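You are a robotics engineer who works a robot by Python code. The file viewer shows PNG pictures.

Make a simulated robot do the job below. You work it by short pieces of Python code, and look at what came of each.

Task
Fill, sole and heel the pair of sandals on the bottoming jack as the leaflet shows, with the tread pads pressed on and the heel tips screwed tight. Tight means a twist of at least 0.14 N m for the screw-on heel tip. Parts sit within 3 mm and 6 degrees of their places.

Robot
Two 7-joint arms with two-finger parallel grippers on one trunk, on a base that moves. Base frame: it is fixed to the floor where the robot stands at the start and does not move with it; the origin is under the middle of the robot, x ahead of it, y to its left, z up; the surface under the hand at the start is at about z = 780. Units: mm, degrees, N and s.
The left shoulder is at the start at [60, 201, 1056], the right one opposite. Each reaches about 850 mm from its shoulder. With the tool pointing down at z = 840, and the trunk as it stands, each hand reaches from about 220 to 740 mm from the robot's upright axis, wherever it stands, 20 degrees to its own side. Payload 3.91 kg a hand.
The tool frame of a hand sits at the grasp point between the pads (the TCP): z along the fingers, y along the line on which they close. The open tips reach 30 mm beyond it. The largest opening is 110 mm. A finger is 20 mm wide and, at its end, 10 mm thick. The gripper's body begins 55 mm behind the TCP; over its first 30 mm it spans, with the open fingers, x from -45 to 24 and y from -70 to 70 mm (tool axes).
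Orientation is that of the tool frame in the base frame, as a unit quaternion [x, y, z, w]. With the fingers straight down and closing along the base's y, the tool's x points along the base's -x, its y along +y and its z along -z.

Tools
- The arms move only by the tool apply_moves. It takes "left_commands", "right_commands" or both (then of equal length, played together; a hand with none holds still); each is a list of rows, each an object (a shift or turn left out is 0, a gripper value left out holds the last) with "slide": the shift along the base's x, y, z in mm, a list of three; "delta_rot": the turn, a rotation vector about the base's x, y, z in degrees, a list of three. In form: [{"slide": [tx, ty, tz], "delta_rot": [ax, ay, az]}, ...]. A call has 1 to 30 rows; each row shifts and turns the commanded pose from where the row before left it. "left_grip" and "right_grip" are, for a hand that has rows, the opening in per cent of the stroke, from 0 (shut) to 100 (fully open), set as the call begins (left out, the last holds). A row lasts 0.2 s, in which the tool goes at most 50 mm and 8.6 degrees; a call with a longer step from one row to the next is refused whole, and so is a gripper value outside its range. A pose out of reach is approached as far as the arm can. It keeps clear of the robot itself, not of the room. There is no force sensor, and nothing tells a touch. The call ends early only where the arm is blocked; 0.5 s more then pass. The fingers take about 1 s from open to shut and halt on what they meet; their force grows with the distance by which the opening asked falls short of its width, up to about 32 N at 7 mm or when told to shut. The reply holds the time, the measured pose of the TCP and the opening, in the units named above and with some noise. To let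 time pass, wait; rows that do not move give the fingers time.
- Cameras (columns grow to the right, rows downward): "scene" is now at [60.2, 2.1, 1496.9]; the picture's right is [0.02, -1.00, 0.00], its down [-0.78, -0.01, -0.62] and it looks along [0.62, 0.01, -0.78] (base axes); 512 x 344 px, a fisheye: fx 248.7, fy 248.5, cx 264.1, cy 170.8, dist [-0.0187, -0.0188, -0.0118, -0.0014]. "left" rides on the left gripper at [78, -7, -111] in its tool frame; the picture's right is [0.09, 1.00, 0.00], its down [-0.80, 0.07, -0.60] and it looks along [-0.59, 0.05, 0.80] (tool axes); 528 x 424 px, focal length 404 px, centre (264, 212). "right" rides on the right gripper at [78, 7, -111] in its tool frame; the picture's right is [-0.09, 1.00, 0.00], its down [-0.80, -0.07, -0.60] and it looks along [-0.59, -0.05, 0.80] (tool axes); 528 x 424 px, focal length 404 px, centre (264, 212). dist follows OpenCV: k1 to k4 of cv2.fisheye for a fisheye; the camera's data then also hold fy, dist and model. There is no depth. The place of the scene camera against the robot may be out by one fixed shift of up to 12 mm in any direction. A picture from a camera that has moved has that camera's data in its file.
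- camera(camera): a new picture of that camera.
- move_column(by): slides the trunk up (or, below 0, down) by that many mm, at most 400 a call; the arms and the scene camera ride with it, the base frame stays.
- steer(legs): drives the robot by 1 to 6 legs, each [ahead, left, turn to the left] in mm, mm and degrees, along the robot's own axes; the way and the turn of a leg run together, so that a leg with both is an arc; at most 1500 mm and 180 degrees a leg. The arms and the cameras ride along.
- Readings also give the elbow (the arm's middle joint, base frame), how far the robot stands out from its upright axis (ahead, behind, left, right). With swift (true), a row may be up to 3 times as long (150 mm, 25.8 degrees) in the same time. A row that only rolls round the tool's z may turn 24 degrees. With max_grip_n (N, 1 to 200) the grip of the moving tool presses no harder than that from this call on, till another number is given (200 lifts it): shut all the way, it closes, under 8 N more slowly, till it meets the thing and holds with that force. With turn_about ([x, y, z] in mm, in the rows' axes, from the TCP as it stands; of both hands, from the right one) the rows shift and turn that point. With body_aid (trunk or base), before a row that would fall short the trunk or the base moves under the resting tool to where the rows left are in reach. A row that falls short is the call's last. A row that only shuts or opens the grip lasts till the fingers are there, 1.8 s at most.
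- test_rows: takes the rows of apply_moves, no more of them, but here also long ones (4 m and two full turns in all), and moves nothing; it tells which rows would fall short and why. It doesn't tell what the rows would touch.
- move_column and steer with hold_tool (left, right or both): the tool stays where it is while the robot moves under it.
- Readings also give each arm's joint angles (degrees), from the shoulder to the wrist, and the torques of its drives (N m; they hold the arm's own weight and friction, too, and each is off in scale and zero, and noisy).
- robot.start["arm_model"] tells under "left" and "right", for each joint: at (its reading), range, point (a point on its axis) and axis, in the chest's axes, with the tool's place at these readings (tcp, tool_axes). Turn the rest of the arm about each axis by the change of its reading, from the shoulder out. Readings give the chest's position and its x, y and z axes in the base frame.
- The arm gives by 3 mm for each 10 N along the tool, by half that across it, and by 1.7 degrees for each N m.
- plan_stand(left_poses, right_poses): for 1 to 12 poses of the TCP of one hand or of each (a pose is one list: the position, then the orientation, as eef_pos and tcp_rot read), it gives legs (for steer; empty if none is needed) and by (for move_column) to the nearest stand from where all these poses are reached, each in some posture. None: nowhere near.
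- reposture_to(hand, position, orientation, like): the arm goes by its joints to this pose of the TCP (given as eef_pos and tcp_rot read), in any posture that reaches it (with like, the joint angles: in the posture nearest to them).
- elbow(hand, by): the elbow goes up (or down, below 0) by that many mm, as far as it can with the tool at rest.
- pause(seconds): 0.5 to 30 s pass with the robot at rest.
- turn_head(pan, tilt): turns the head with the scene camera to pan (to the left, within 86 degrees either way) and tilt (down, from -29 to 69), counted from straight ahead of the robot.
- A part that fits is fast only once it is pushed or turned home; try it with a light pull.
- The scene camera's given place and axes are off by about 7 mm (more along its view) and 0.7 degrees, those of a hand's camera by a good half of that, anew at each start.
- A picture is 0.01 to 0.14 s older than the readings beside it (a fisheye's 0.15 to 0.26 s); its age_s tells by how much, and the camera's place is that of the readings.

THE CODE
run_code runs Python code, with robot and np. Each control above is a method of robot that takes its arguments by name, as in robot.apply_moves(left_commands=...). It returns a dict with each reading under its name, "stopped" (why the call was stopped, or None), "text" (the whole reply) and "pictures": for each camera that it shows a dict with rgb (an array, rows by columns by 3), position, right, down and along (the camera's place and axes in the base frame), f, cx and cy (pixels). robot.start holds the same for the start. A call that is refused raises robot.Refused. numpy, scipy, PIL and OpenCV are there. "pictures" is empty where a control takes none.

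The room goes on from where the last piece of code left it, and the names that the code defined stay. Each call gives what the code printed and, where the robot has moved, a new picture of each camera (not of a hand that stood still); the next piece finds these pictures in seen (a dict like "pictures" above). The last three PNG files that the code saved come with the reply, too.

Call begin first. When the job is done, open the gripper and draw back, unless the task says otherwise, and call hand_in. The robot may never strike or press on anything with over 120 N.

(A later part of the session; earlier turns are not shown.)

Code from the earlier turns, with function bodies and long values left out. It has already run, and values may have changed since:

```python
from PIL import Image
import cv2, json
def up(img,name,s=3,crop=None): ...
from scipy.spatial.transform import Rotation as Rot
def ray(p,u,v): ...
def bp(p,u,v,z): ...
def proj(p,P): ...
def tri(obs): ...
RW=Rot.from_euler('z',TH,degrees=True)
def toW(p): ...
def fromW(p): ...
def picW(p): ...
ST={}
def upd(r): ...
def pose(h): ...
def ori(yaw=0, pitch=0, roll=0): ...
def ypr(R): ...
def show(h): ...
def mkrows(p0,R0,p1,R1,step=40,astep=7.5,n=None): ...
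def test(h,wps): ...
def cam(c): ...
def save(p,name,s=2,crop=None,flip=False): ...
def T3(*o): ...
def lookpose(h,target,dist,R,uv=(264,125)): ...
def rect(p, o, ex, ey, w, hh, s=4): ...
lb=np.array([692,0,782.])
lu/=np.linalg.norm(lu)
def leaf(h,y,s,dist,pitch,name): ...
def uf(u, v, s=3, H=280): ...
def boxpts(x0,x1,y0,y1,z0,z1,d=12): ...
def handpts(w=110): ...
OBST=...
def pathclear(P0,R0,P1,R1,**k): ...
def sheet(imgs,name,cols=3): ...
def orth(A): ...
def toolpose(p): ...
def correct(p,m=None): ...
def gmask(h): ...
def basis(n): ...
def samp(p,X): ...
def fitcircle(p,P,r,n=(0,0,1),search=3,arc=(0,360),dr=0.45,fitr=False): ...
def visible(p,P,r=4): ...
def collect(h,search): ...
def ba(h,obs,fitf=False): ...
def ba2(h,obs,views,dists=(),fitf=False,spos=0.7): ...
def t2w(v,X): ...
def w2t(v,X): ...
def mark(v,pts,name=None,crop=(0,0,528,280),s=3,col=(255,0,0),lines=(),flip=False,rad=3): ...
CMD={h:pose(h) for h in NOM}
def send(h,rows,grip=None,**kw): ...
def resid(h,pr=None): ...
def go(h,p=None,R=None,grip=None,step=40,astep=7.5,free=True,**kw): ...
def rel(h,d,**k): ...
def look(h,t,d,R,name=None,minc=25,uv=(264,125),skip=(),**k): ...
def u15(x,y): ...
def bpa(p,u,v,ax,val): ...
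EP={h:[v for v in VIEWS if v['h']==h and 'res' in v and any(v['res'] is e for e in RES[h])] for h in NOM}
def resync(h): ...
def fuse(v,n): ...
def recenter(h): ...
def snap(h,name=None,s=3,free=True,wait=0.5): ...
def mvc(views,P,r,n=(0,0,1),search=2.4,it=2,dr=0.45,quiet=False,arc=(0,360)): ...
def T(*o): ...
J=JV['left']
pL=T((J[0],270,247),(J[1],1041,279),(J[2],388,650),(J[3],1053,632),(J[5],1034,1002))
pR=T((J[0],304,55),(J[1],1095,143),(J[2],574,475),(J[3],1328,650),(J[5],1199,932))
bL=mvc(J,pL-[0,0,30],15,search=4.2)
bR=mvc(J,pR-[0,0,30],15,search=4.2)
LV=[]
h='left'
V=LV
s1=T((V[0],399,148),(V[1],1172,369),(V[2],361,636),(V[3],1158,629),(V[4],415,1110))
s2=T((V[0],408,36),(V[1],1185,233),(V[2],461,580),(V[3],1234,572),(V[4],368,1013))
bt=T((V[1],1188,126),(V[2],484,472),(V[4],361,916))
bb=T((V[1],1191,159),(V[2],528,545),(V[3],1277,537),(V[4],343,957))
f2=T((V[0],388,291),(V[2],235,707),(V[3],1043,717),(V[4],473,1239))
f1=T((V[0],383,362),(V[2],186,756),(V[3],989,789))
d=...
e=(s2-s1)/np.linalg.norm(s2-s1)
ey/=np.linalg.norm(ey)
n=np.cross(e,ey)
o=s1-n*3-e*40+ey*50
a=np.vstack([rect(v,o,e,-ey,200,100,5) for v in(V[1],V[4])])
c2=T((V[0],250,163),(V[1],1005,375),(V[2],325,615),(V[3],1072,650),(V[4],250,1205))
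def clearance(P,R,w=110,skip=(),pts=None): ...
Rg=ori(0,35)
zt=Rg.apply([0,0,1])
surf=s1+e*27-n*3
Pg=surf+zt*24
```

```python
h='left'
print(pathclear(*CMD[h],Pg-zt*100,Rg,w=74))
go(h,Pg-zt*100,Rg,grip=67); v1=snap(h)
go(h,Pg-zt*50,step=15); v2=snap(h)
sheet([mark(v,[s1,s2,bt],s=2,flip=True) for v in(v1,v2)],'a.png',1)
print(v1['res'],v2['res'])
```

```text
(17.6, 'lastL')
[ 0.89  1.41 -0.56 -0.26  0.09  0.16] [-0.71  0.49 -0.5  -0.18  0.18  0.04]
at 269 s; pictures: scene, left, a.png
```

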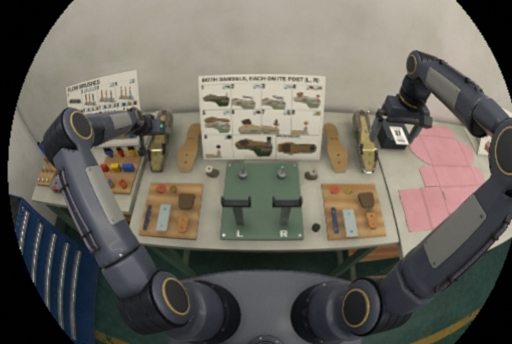

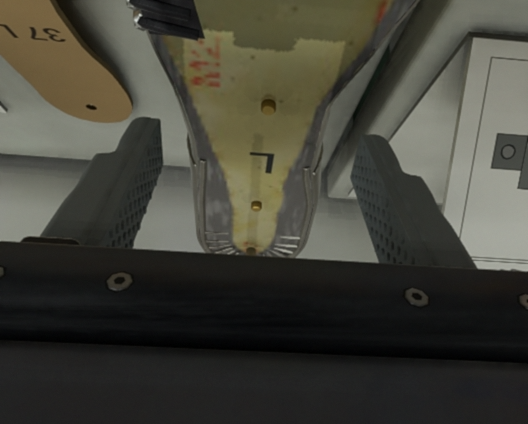

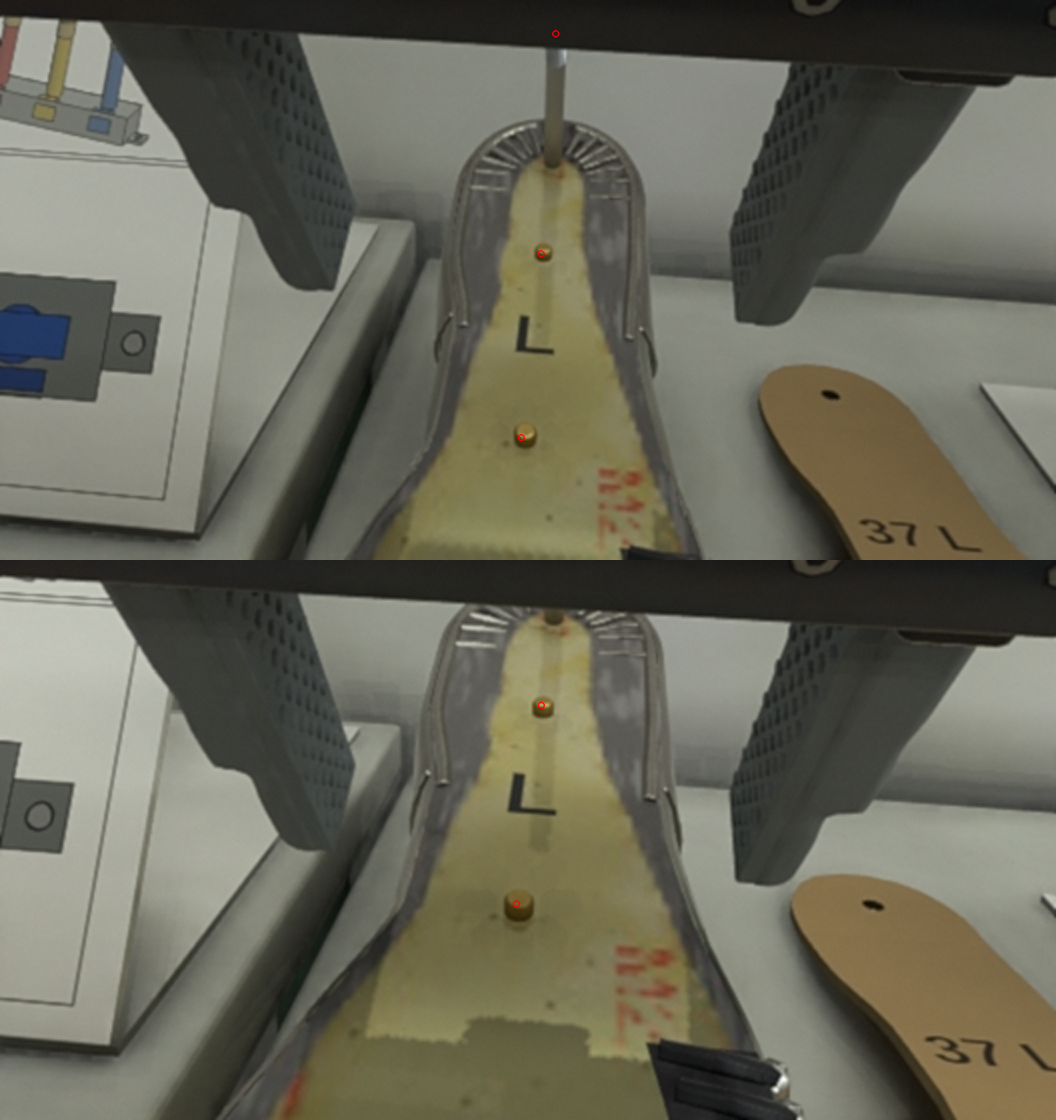

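```python
go(h,Pg,step=10); v0=snap(h)
def grip(h,g,n=None,wait=0.5):
    kw={} if n is None else {'max_grip_n':n}
    send(h,[{}],grip=g,**kw); upd(robot.pause(seconds=wait)); return ST[h+'_gripper_width']
print(grip(h,0)); v1=snap(h,free=False)
rel(h,[0,0,25],step=5,free=False); v2=snap(h,free=False)
sheet([mark(v,[s1,s2,bt],s=1.5,flip=True) for v in(v0,v1,v2)],'a.png',2)
for v in(v0,v1,v2): print(v['res'],v['w'],v['tq'])
```

```text
58.9
[ 0.35  0.16 -0.18 -0.22  0.12  0.15] 74.2 [ -5.61 -25.88   3.82  -5.99   0.03  -0.73  -0.03]
[-0.54  0.31  0.3  -0.08  0.01  0.15] 58.9 [ -5.01 -25.83   3.09  -5.94  -0.11  -0.71  -0.1 ]
[-0.07  0.58 -0.24  0.16 -0.02  0.12] 58.9 [ -6.46 -29.55   4.87  -8.31   0.1   -1.35  -0.04]
at 275 s; pictures: scene, left, a.png
```

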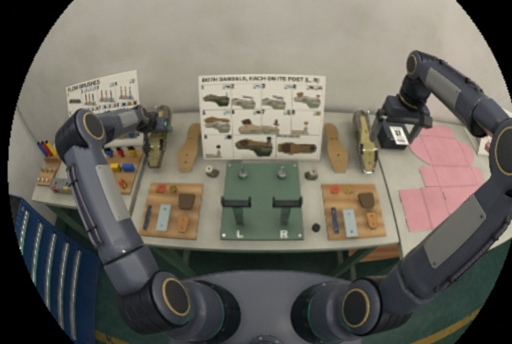

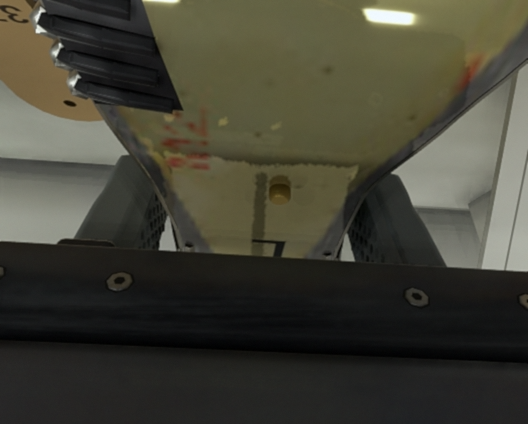

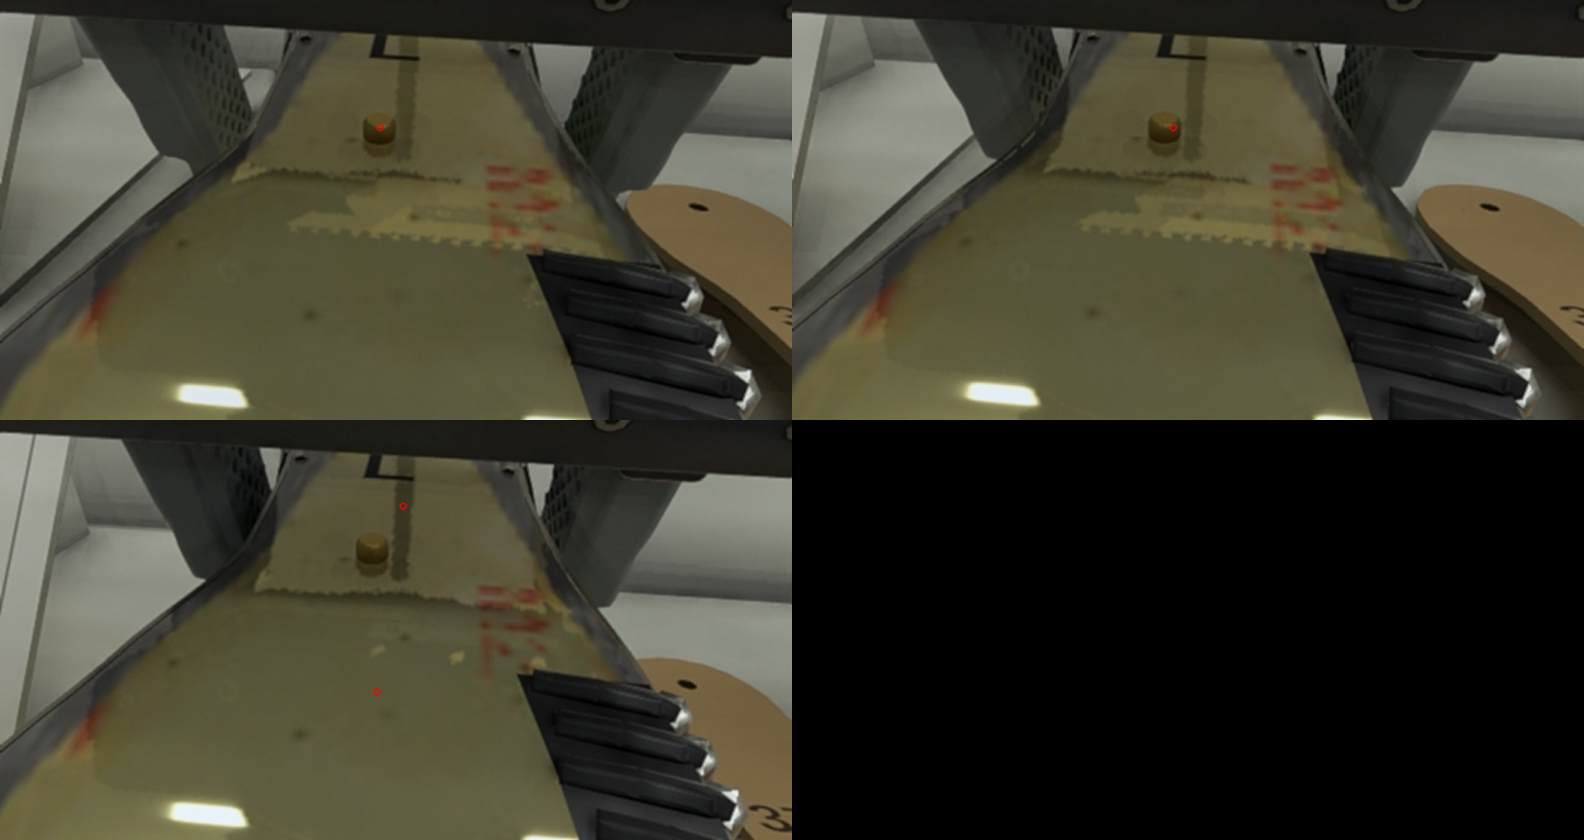

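```python
h='left'
go(h,[740,385,1000],Rg,step=25,free=False)
go(h,[600,250,1110],ori(0,0),step=25,astep=4,free=False)
go(h,[550,77,1110],step=25,free=False); vh=snap(h,free=False); print(vh['res'],vh['w'])
Rr=ori(90,80); Pr=np.array([600,-170,960.])
wp=[([600,-300,1050],ori(90,30)),(Pr,Rr)]
P0,R0=CMD['right']
for P,R in wp: print(pathclear(P0,R0,P,R)); P0,R0=P,R
test('right',wp)
```

```text
[ 0.69  0.01  0.56  0.13  0.08 -0.22] 58.8
(145.8, 'lastR')
(10.7, 'lastR')
every row is in reach
at 282 s; pictures: scene, left
```

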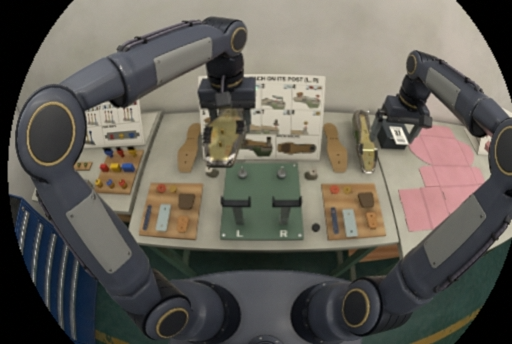

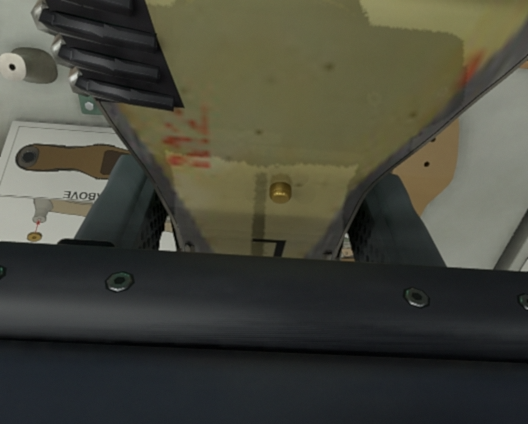

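```python
OBST['lastR']=(690,900,-420,-335,770,885); OBST['lastRtoe']=(600,690,-420,-335,770,850)
del OBST['lastL'],OBST['boltL']
UV=[]
go('right',[580,-300,1050],ori(90,30))
for P,R in[([580,-150,965],ori(90,82)),([640,-150,965],ori(108,82))]:
    c=pathclear(*CMD['right'],P,R); print(c)
    if c[0]>25 and 'every' in test('right',[(P,R)])['text']:
        go('right',P,R); UV.append(snap('right'))
sheet([mark(v,[],s=2.5,flip=True) for v in UV],'a.png',1)
```

```text
(44.0, 'lastRtoe')
every row is in reach
(38.4, 'lastR')
every row is in reach
at 289 s; pictures: scene, right, a.png
```

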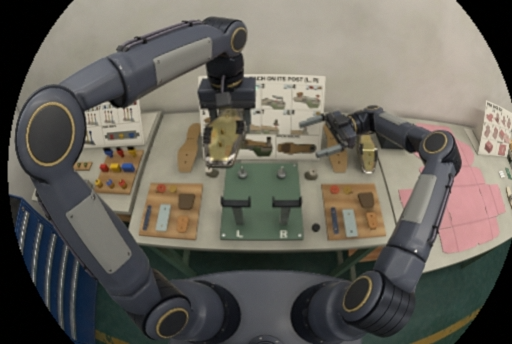

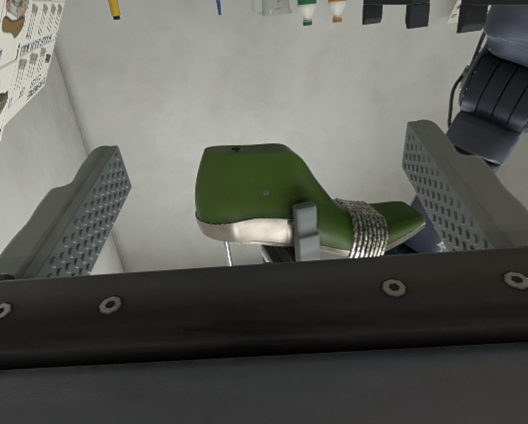

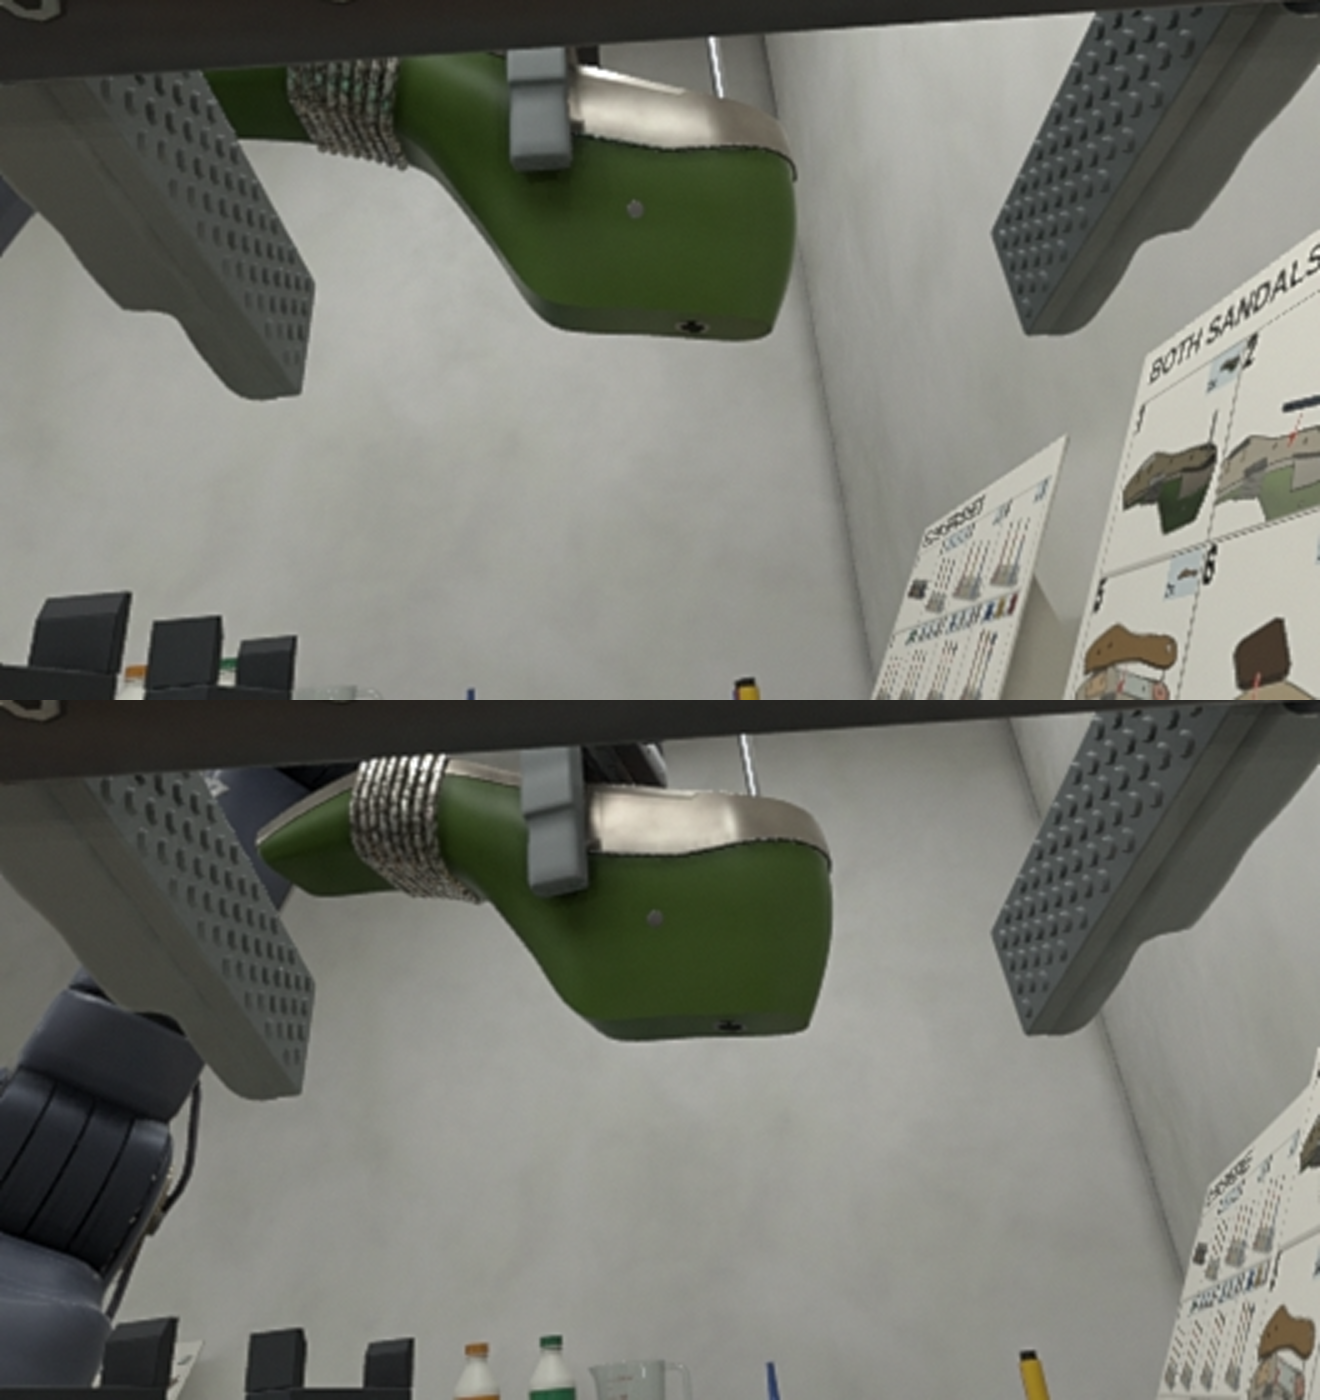

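```python
def intool(v,tp):
    P,R=tp; q={k:v[k] for k in('rgb','f','cx','cy','h')}; q['position']=R.inv().apply(v['position']-P)
    for k in('right','down','along'): q[k]=R.inv().apply(v[k])
    return q
def u25(x,y): return uf(x,y%700,2.5)
UT=[intool(v,vh['tool']) for v in UV]
sk,e=tri([(UT[0],*u25(692,327)),(UT[1],*u25(730,1026))]); print(sk,e)
go('right',[580,-170,965],ori(90,82)); vr=snap('right')
UT2=[]
for yaw in(-45,0,40):
    R=ori(yaw,0); P=np.array([585,15,1000])-R.apply(sk); print(P)
    if 'every' not in test('left',[(P,R)])['text']: continue
    go('left',P,R,step=25,astep=4,free=False); a=snap('left',free=False); b=snap('right'); UT2.append(intool(b,a['tool'])); print(a['res'])
sheet([mark(v,[sk],s=2,flip=True,crop=(70,0,460,280)) for v in UT2],'a.png',2)
```

```text
[-49.98   3.55  80.79] [0.1, 0.1]
[ 547.15   47.83 1080.79]
every row is in reach
[ 0.11 -0.34  0.74  0.1   0.05  0.21]
[ 535.02   11.45 1080.79]
every row is in reach
[-1.58 -1.63  0.98  0.04 -0.02 -0.06]
[ 549.    -19.85 1080.79]
every row is in reach
[-0.62 -0.99  0.19  0.24  0.27 -0.1 ]
at 302 s; pictures: scene, right, left, a.png
```

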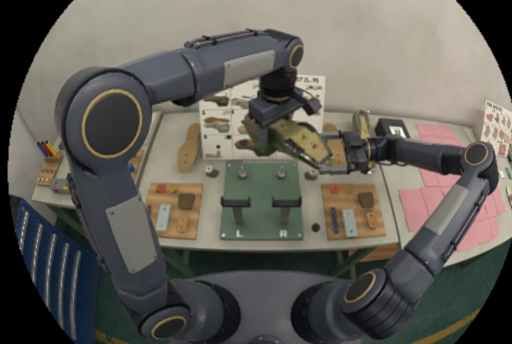

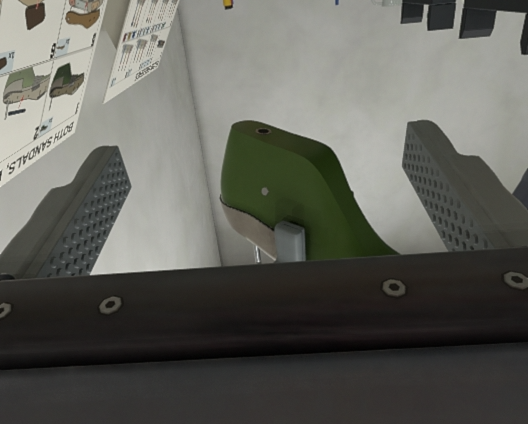

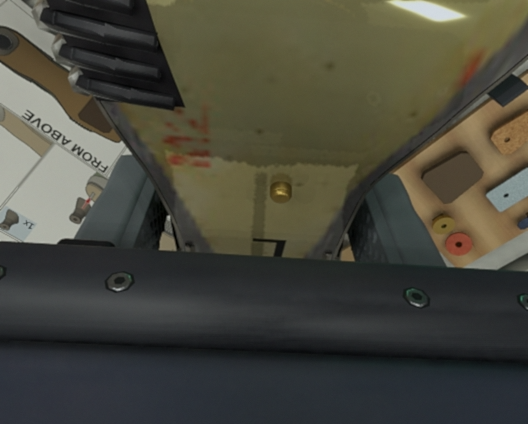

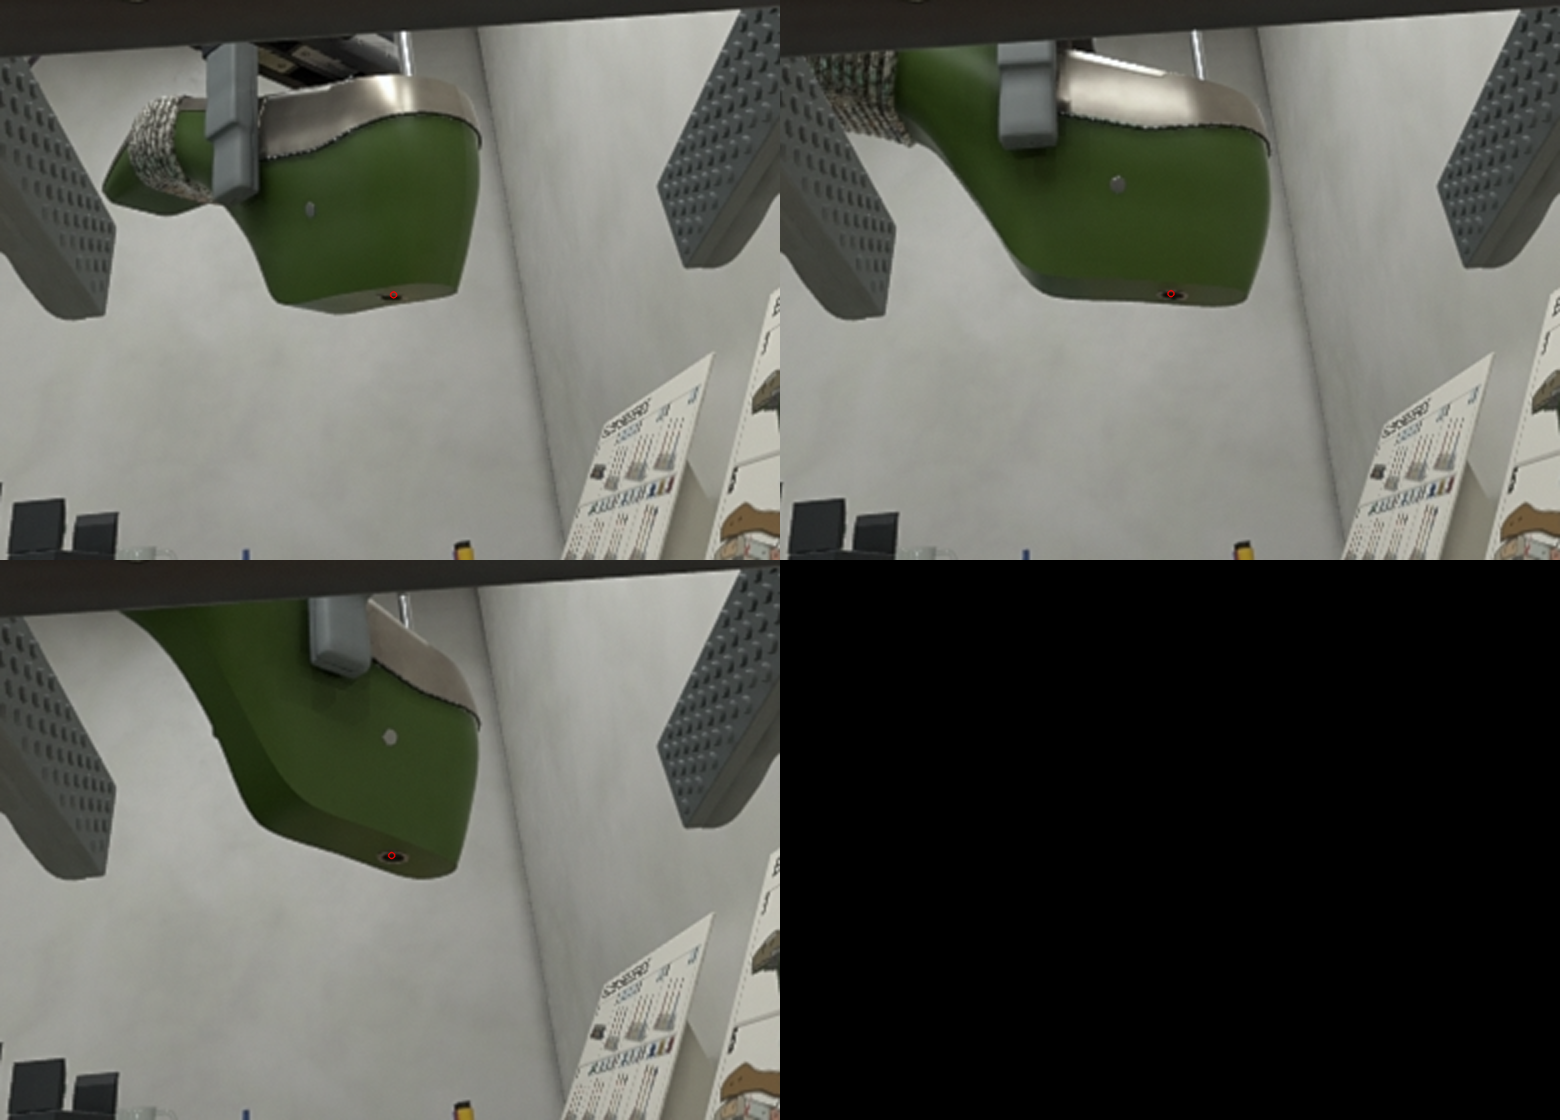

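```python
def zoom(v,P,half=20,s=8,pts=None,lines=(),flip=True,rad=3):
    u=proj(v,P)[0]; x0=int(np.clip(round(u[0])-half,0,528-2*half)); y0=int(np.clip(round(u[1])-half,0,424-2*half))
    return mark(v,[P] if pts is None else pts,crop=(x0,y0,x0+2*half,y0+2*half),s=s,lines=lines,flip=flip,rad=rad)
def ring(P,r,n=(0,0,1)):
    ex,ey,n=basis(n); a=np.linspace(0,2*np.pi,41); return np.array(P)+r*(np.cos(a)[:,None]*ex+np.sin(a)[:,None]*ey)
go('left',[540,40,1090],ori(0,0),step=25,astep=4,free=False)
go('right',[560,-230,1110],ori(90,55))
UT3=[]
for yaw in(0,-55,40):
    R=ori(yaw,0); P=np.array([540,40,1090.]) if yaw!=40 else np.array([540,70,1090.])
    if 'every' not in test('left',[(P,R)])['text']: continue
    go('left',P,R,step=25,astep=4,free=False); a=snap('left',free=False); b=snap('right'); UT3.append(intool(b,a['tool'])); print(a['res'])
go('left',[545,77,1090],ori(0,0),step=25,astep=4,free=False)
Rg0=Rg; Tg=lambda X: Rg.inv().apply(np.array(X)-Pg)
FT=np.array([Tg(x) for x in(f1,f2,s1,s2,bb,bt)])+[0,0.9,0]; print(FT)
sheet([mark(v,FT,s=2,flip=True,crop=(70,0,460,280)) for v in UT3],'a.png',2)
sheet([zoom(v,sk,lines=[ring(sk,8)]) for v in UT+UT2],'b.png',5)
```

```text
every row is in reach
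[-1.16  0.05 -0.62  0.35  0.07 -0.05]
every row is in reach
[-1.13  1.24 -0.28 -0.16  0.15  0.11]
every row is in reach
[-0.05  0.06 -0.22  0.07  0.11  0.05]
[[113.86   2.69 -58.66]
 [ 83.94   3.03 -59.08]
 [ 23.96   2.29 -36.79]
 [-31.39   2.44 -14.7 ]
 [-70.15   1.62  -0.06]
 [-71.47   2.14 -58.9 ]]
at 320 s; pictures: scene, right, left, a.png, b.png
```

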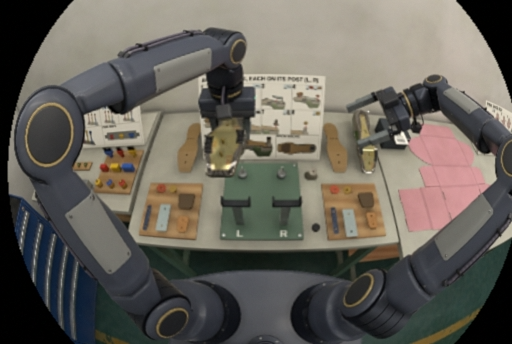

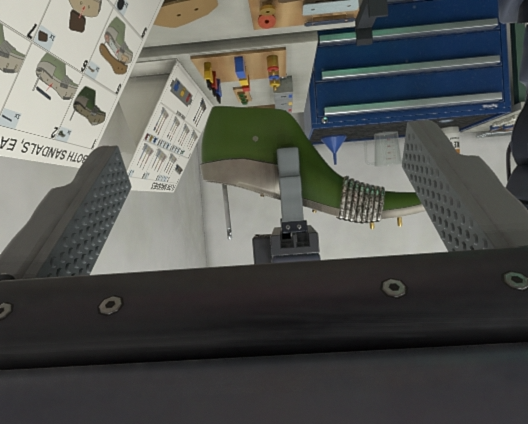

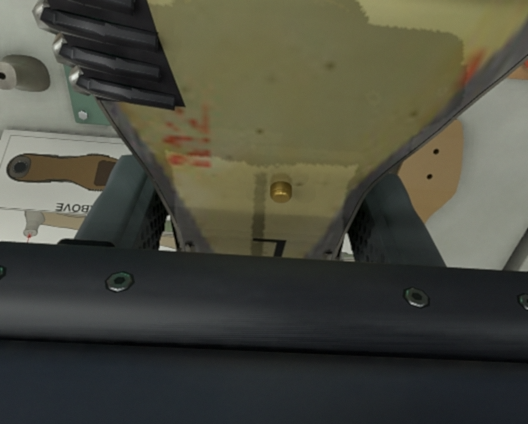

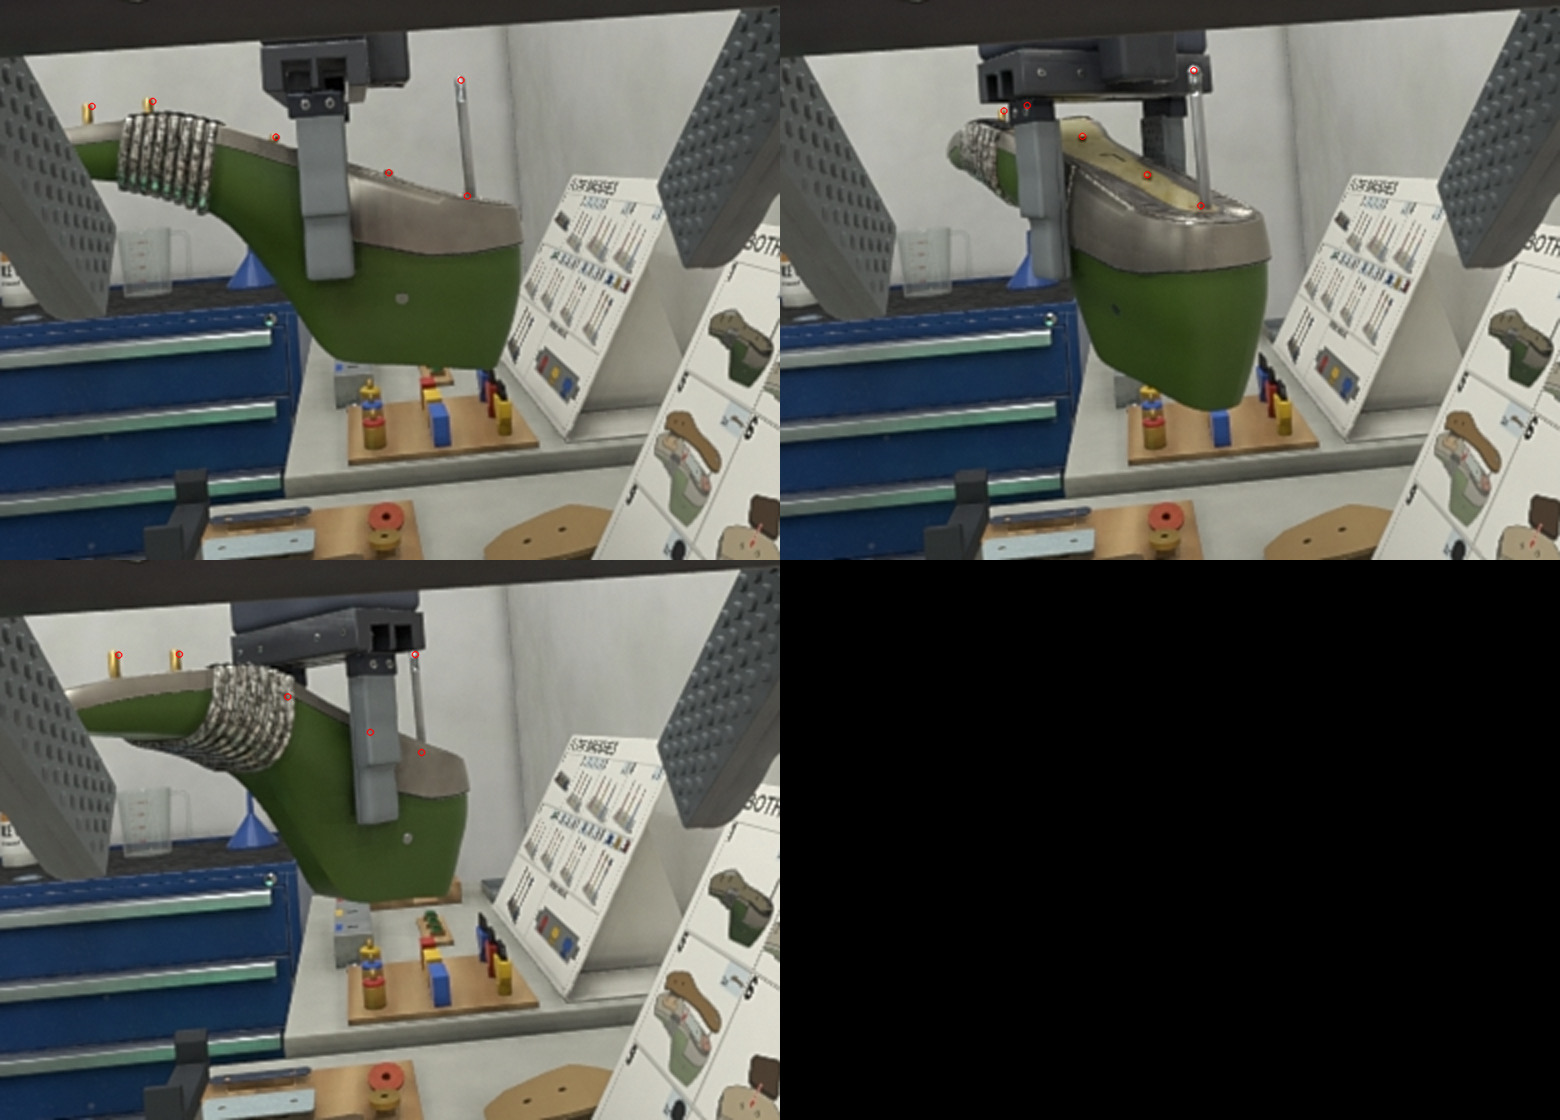

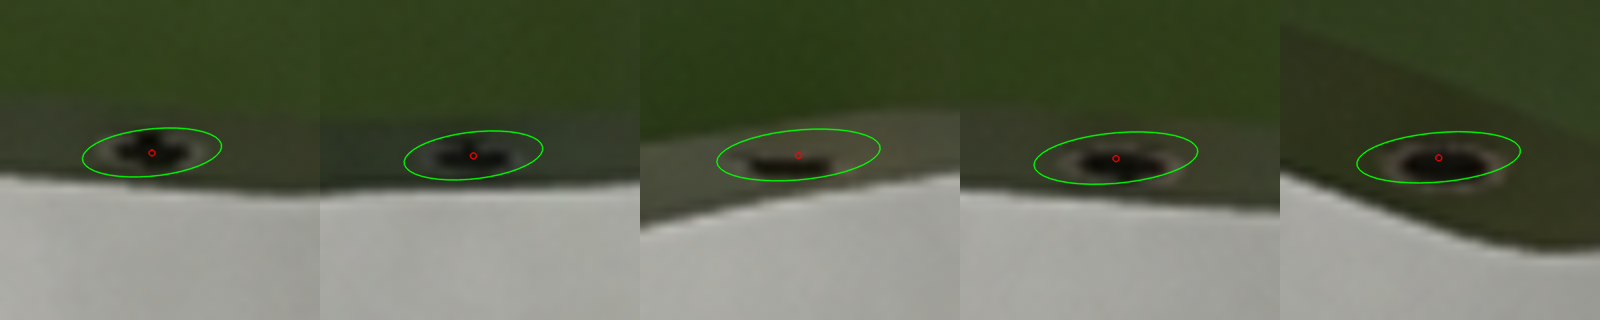

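```python
AM=robot.start['arm_model']
def fk(h,q=None,chest=None):
    m=AM[h]; q=np.array(ST[h+'_joint angles'] if q is None else q,float); R=np.eye(3); t=np.zeros(3); pts=[];ax=[]
    for i in range(7):
        p=R@np.array(m['point'][i])+t; a=R@np.array(m['axis'][i]); a/=np.linalg.norm(a); pts.append(p); ax.append(a)
        Ri=Rot.from_rotvec(a*np.radians(q[i]-m['at'][i])).as_matrix(); R=Ri@R; t=Ri@(t-p)+p
    tcp=R@np.array(m['tcp'])+t; Rt=R@orth(np.array(m['tool_axes']).T)
    if chest is None: chest=(toW(ST['chest position']),RW.inv().as_matrix()@np.array(ST['chest axes']).T)
    c,C=chest
    return np.array(pts)@C.T+c,np.array(ax)@C.T,C@tcp+c,C@Rt
def jac(h,q=None):
    p,a,t,R=fk(h,q); return np.vstack([np.cross(a,(t-p)/1000).T,a.T])
SIG=np.array([.35,.5,.3,.25,.08,.08,.04])
def wrench(h,dtq,q=None,moment=False):
    J=jac(h,q); A=(J.T if moment else J.T[:,:3])/SIG[:,None]
    return -np.linalg.lstsq(A,dtq/SIG,rcond=None)[0]   # force on the tool
def tq(h): return np.array(ST[h+'_joint torques'])
print(fk('left')[2]-pose('left')[0],fk('right')[2]-pose('right')[0])
def descend(h,d,n,flim=8,base=None,verbose=True,pause=False):
    # n steps of vector d; stops where the estimated force against the way passes flim
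    d=np.array(d,float); u=d/np.linalg.norm(d); t0=tq(h) if base is None else base
    for i in range(n):
        rel(h,d,free=False)
        if pause: upd(robot.pause(seconds=.5))
        F=wrench(h,tq(h)-t0); e=resid(h)
        if verbose: print(CMD[h][0],'res',e[:3],'F',F.round(1))
        if -F@u>flim: return False
    return True
sk=np.array([-50.3,3.4,81.2])
go('right',[580,-200,960],ori(90,55))
R=ori(0,0); Pin=np.array([616.5,77.1,841.5])-R.apply(sk); print(Pin)
go('left',Pin+[0,0,40],R,step=15,free=False); go('left',Pin+[0,0,12],step=5,free=False)
descend('left',[0,0,-2],4)
a=snap('left',free=False); b=snap('right'); print(a['res'])
mark(b,[t2w(a,sk),pL],'a.png',flip=True)
```

```text
[-0.72 -0.68  0.06] [ 0.25 -1.13  0.59]
[566.2  73.7 922.7]
[566.2  73.7 932.7] res [-0.16  1.76  1.4 ] F [-0.5 -0.1  2.2]
[566.2  73.7 930.7] res [-0.77  1.57  0.4 ] F [-0.2  0.2 -0.1]
[566.2  73.7 928.7] res [0.46 1.42 0.3 ] F [-0.4 -0.1  1.7]
[566.2  73.7 926.7] res [0.46 2.81 0.7 ] F [-0.2 -0.1  1.5]
[ 0.04  2.16  0.3   0.07 -0.21  0.28]
at 329 s; pictures: scene, right, left, a.png
```

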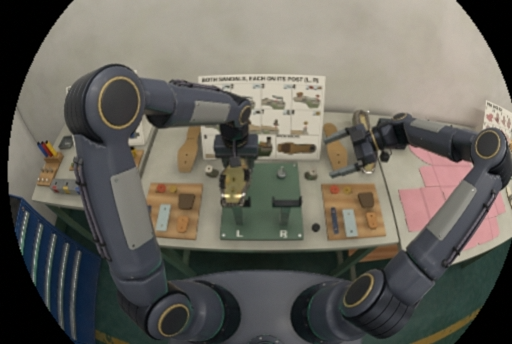

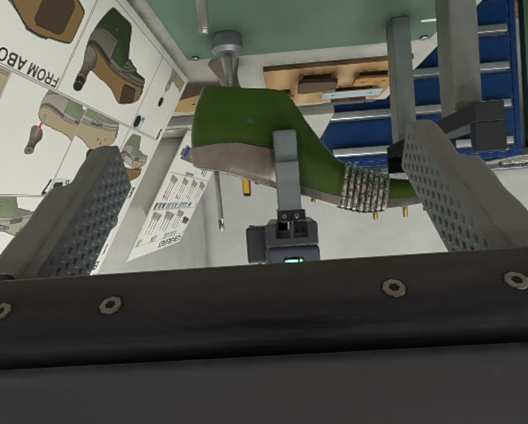

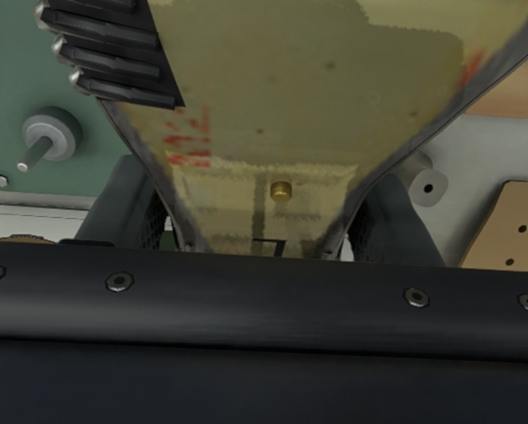

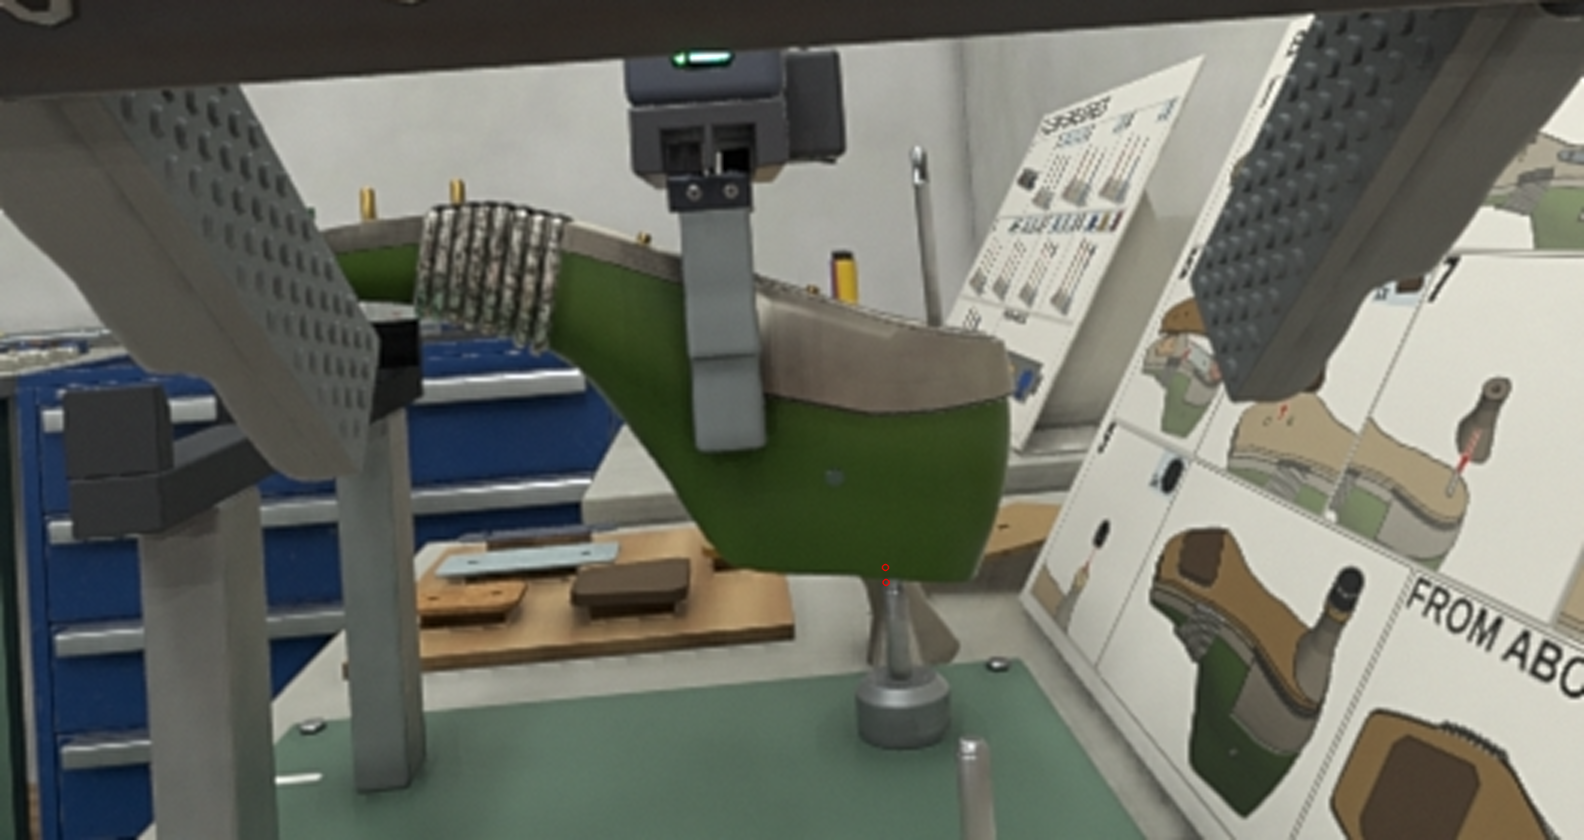

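```python
def u2(x,y): return 459-((x%780+.5)/2-.5), 279-((y%560+.5)/2-.5)
riv,e=tri([(UT2[0],*u2(310,209)),(UT2[1],*u2(1118,184)),(UT2[2],*u2(390,737)),(UT3[0],*u2(402,298)),(UT3[1],*u2(1116,310)),(UT3[2],*u2(407,839))]); print(riv,e)
print(b['res'],[v['res'][:3] for v in EP['right']])
ims=[zoom(b,t2w(a,riv)),zoom(b,t2w(a,FT[5])),zoom(b,pL),zoom(b,bL,lines=[ring(bL,15)]),zoom(b,pR),zoom(a,pR),zoom(a,bR,half=40,s=4,lines=[ring(bR,15)])]
sheet(ims,'a.png',5)
```

```text
[-32.32 -21.36  44.56] [0.6, 0.6, 0.2, 0.2, 0.7, 0.5]
[-0.39  1.49  0.97 -0.03 -0.14  0.06] [array([ 0.62,  0.44, -0.09]), array([-0.62, -0.15, -0.18]), array([-1.28,  0.43,  0.07]), array([ 0.26,  0.07, -0.17]), array([ 0.47, -0.84,  0.19]), array([0.54, 0.06, 0.18]), array([0.18, 1.  , 0.29]), array([-0.34,  1.27,  0.43]), array([-0.03,  0.93,  0.46]), array([-0.76,  0.52,  1.21]), array([-0.39,  1.49,  0.97])]
at 329 s; pictures: a.png
```

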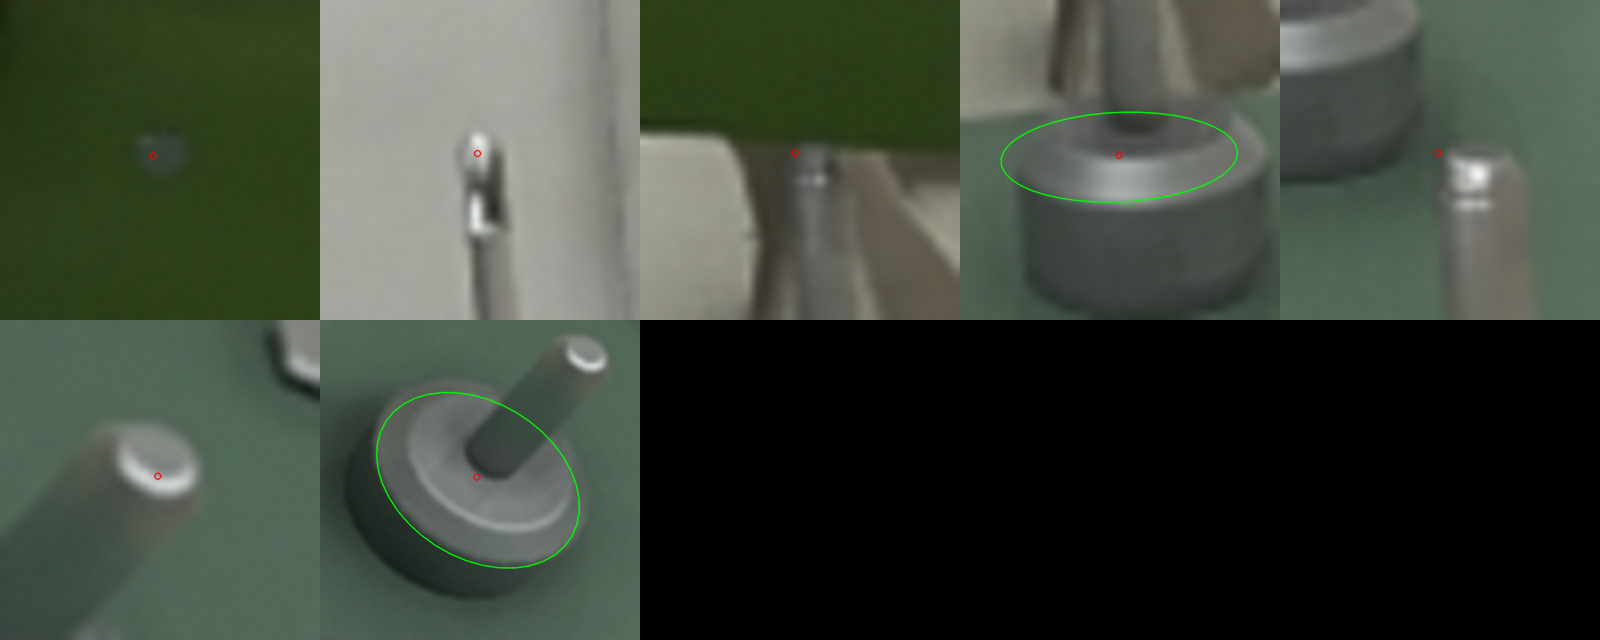

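```python
ims=[]
for P in(pL,pR):
    for v in J[:4]+[J[5]]: ims.append(zoom(v,P,half=13,s=12,lines=[ring(P,3),ring(P-[0,0,20],4)]))
for P in(bL,bR):
    for v in J[:4]+[J[5]]: ims.append(zoom(v,P,half=26,s=6,lines=[ring(P,15)]))
sheet(ims,'a.png',5)
print([v['res'].round(2).tolist() for v in J])
```

```text
[[0.72, 0.63, 0.51, -0.18, 0.19, 0.15], [0.07, 0.61, 0.41, -0.23, 0.1, -0.18], [0.41, -0.95, 0.83, 0.19, -0.16, -0.24], [0.59, -0.41, -0.28, 0.01, 0.11, -0.11], [0.6, -1.39, 0.46, -0.06, -0.2, -0.08], [-0.57, -0.71, 0.66, -0.09, 0.05, 0.11]]
at 329 s; pictures: a.png
```

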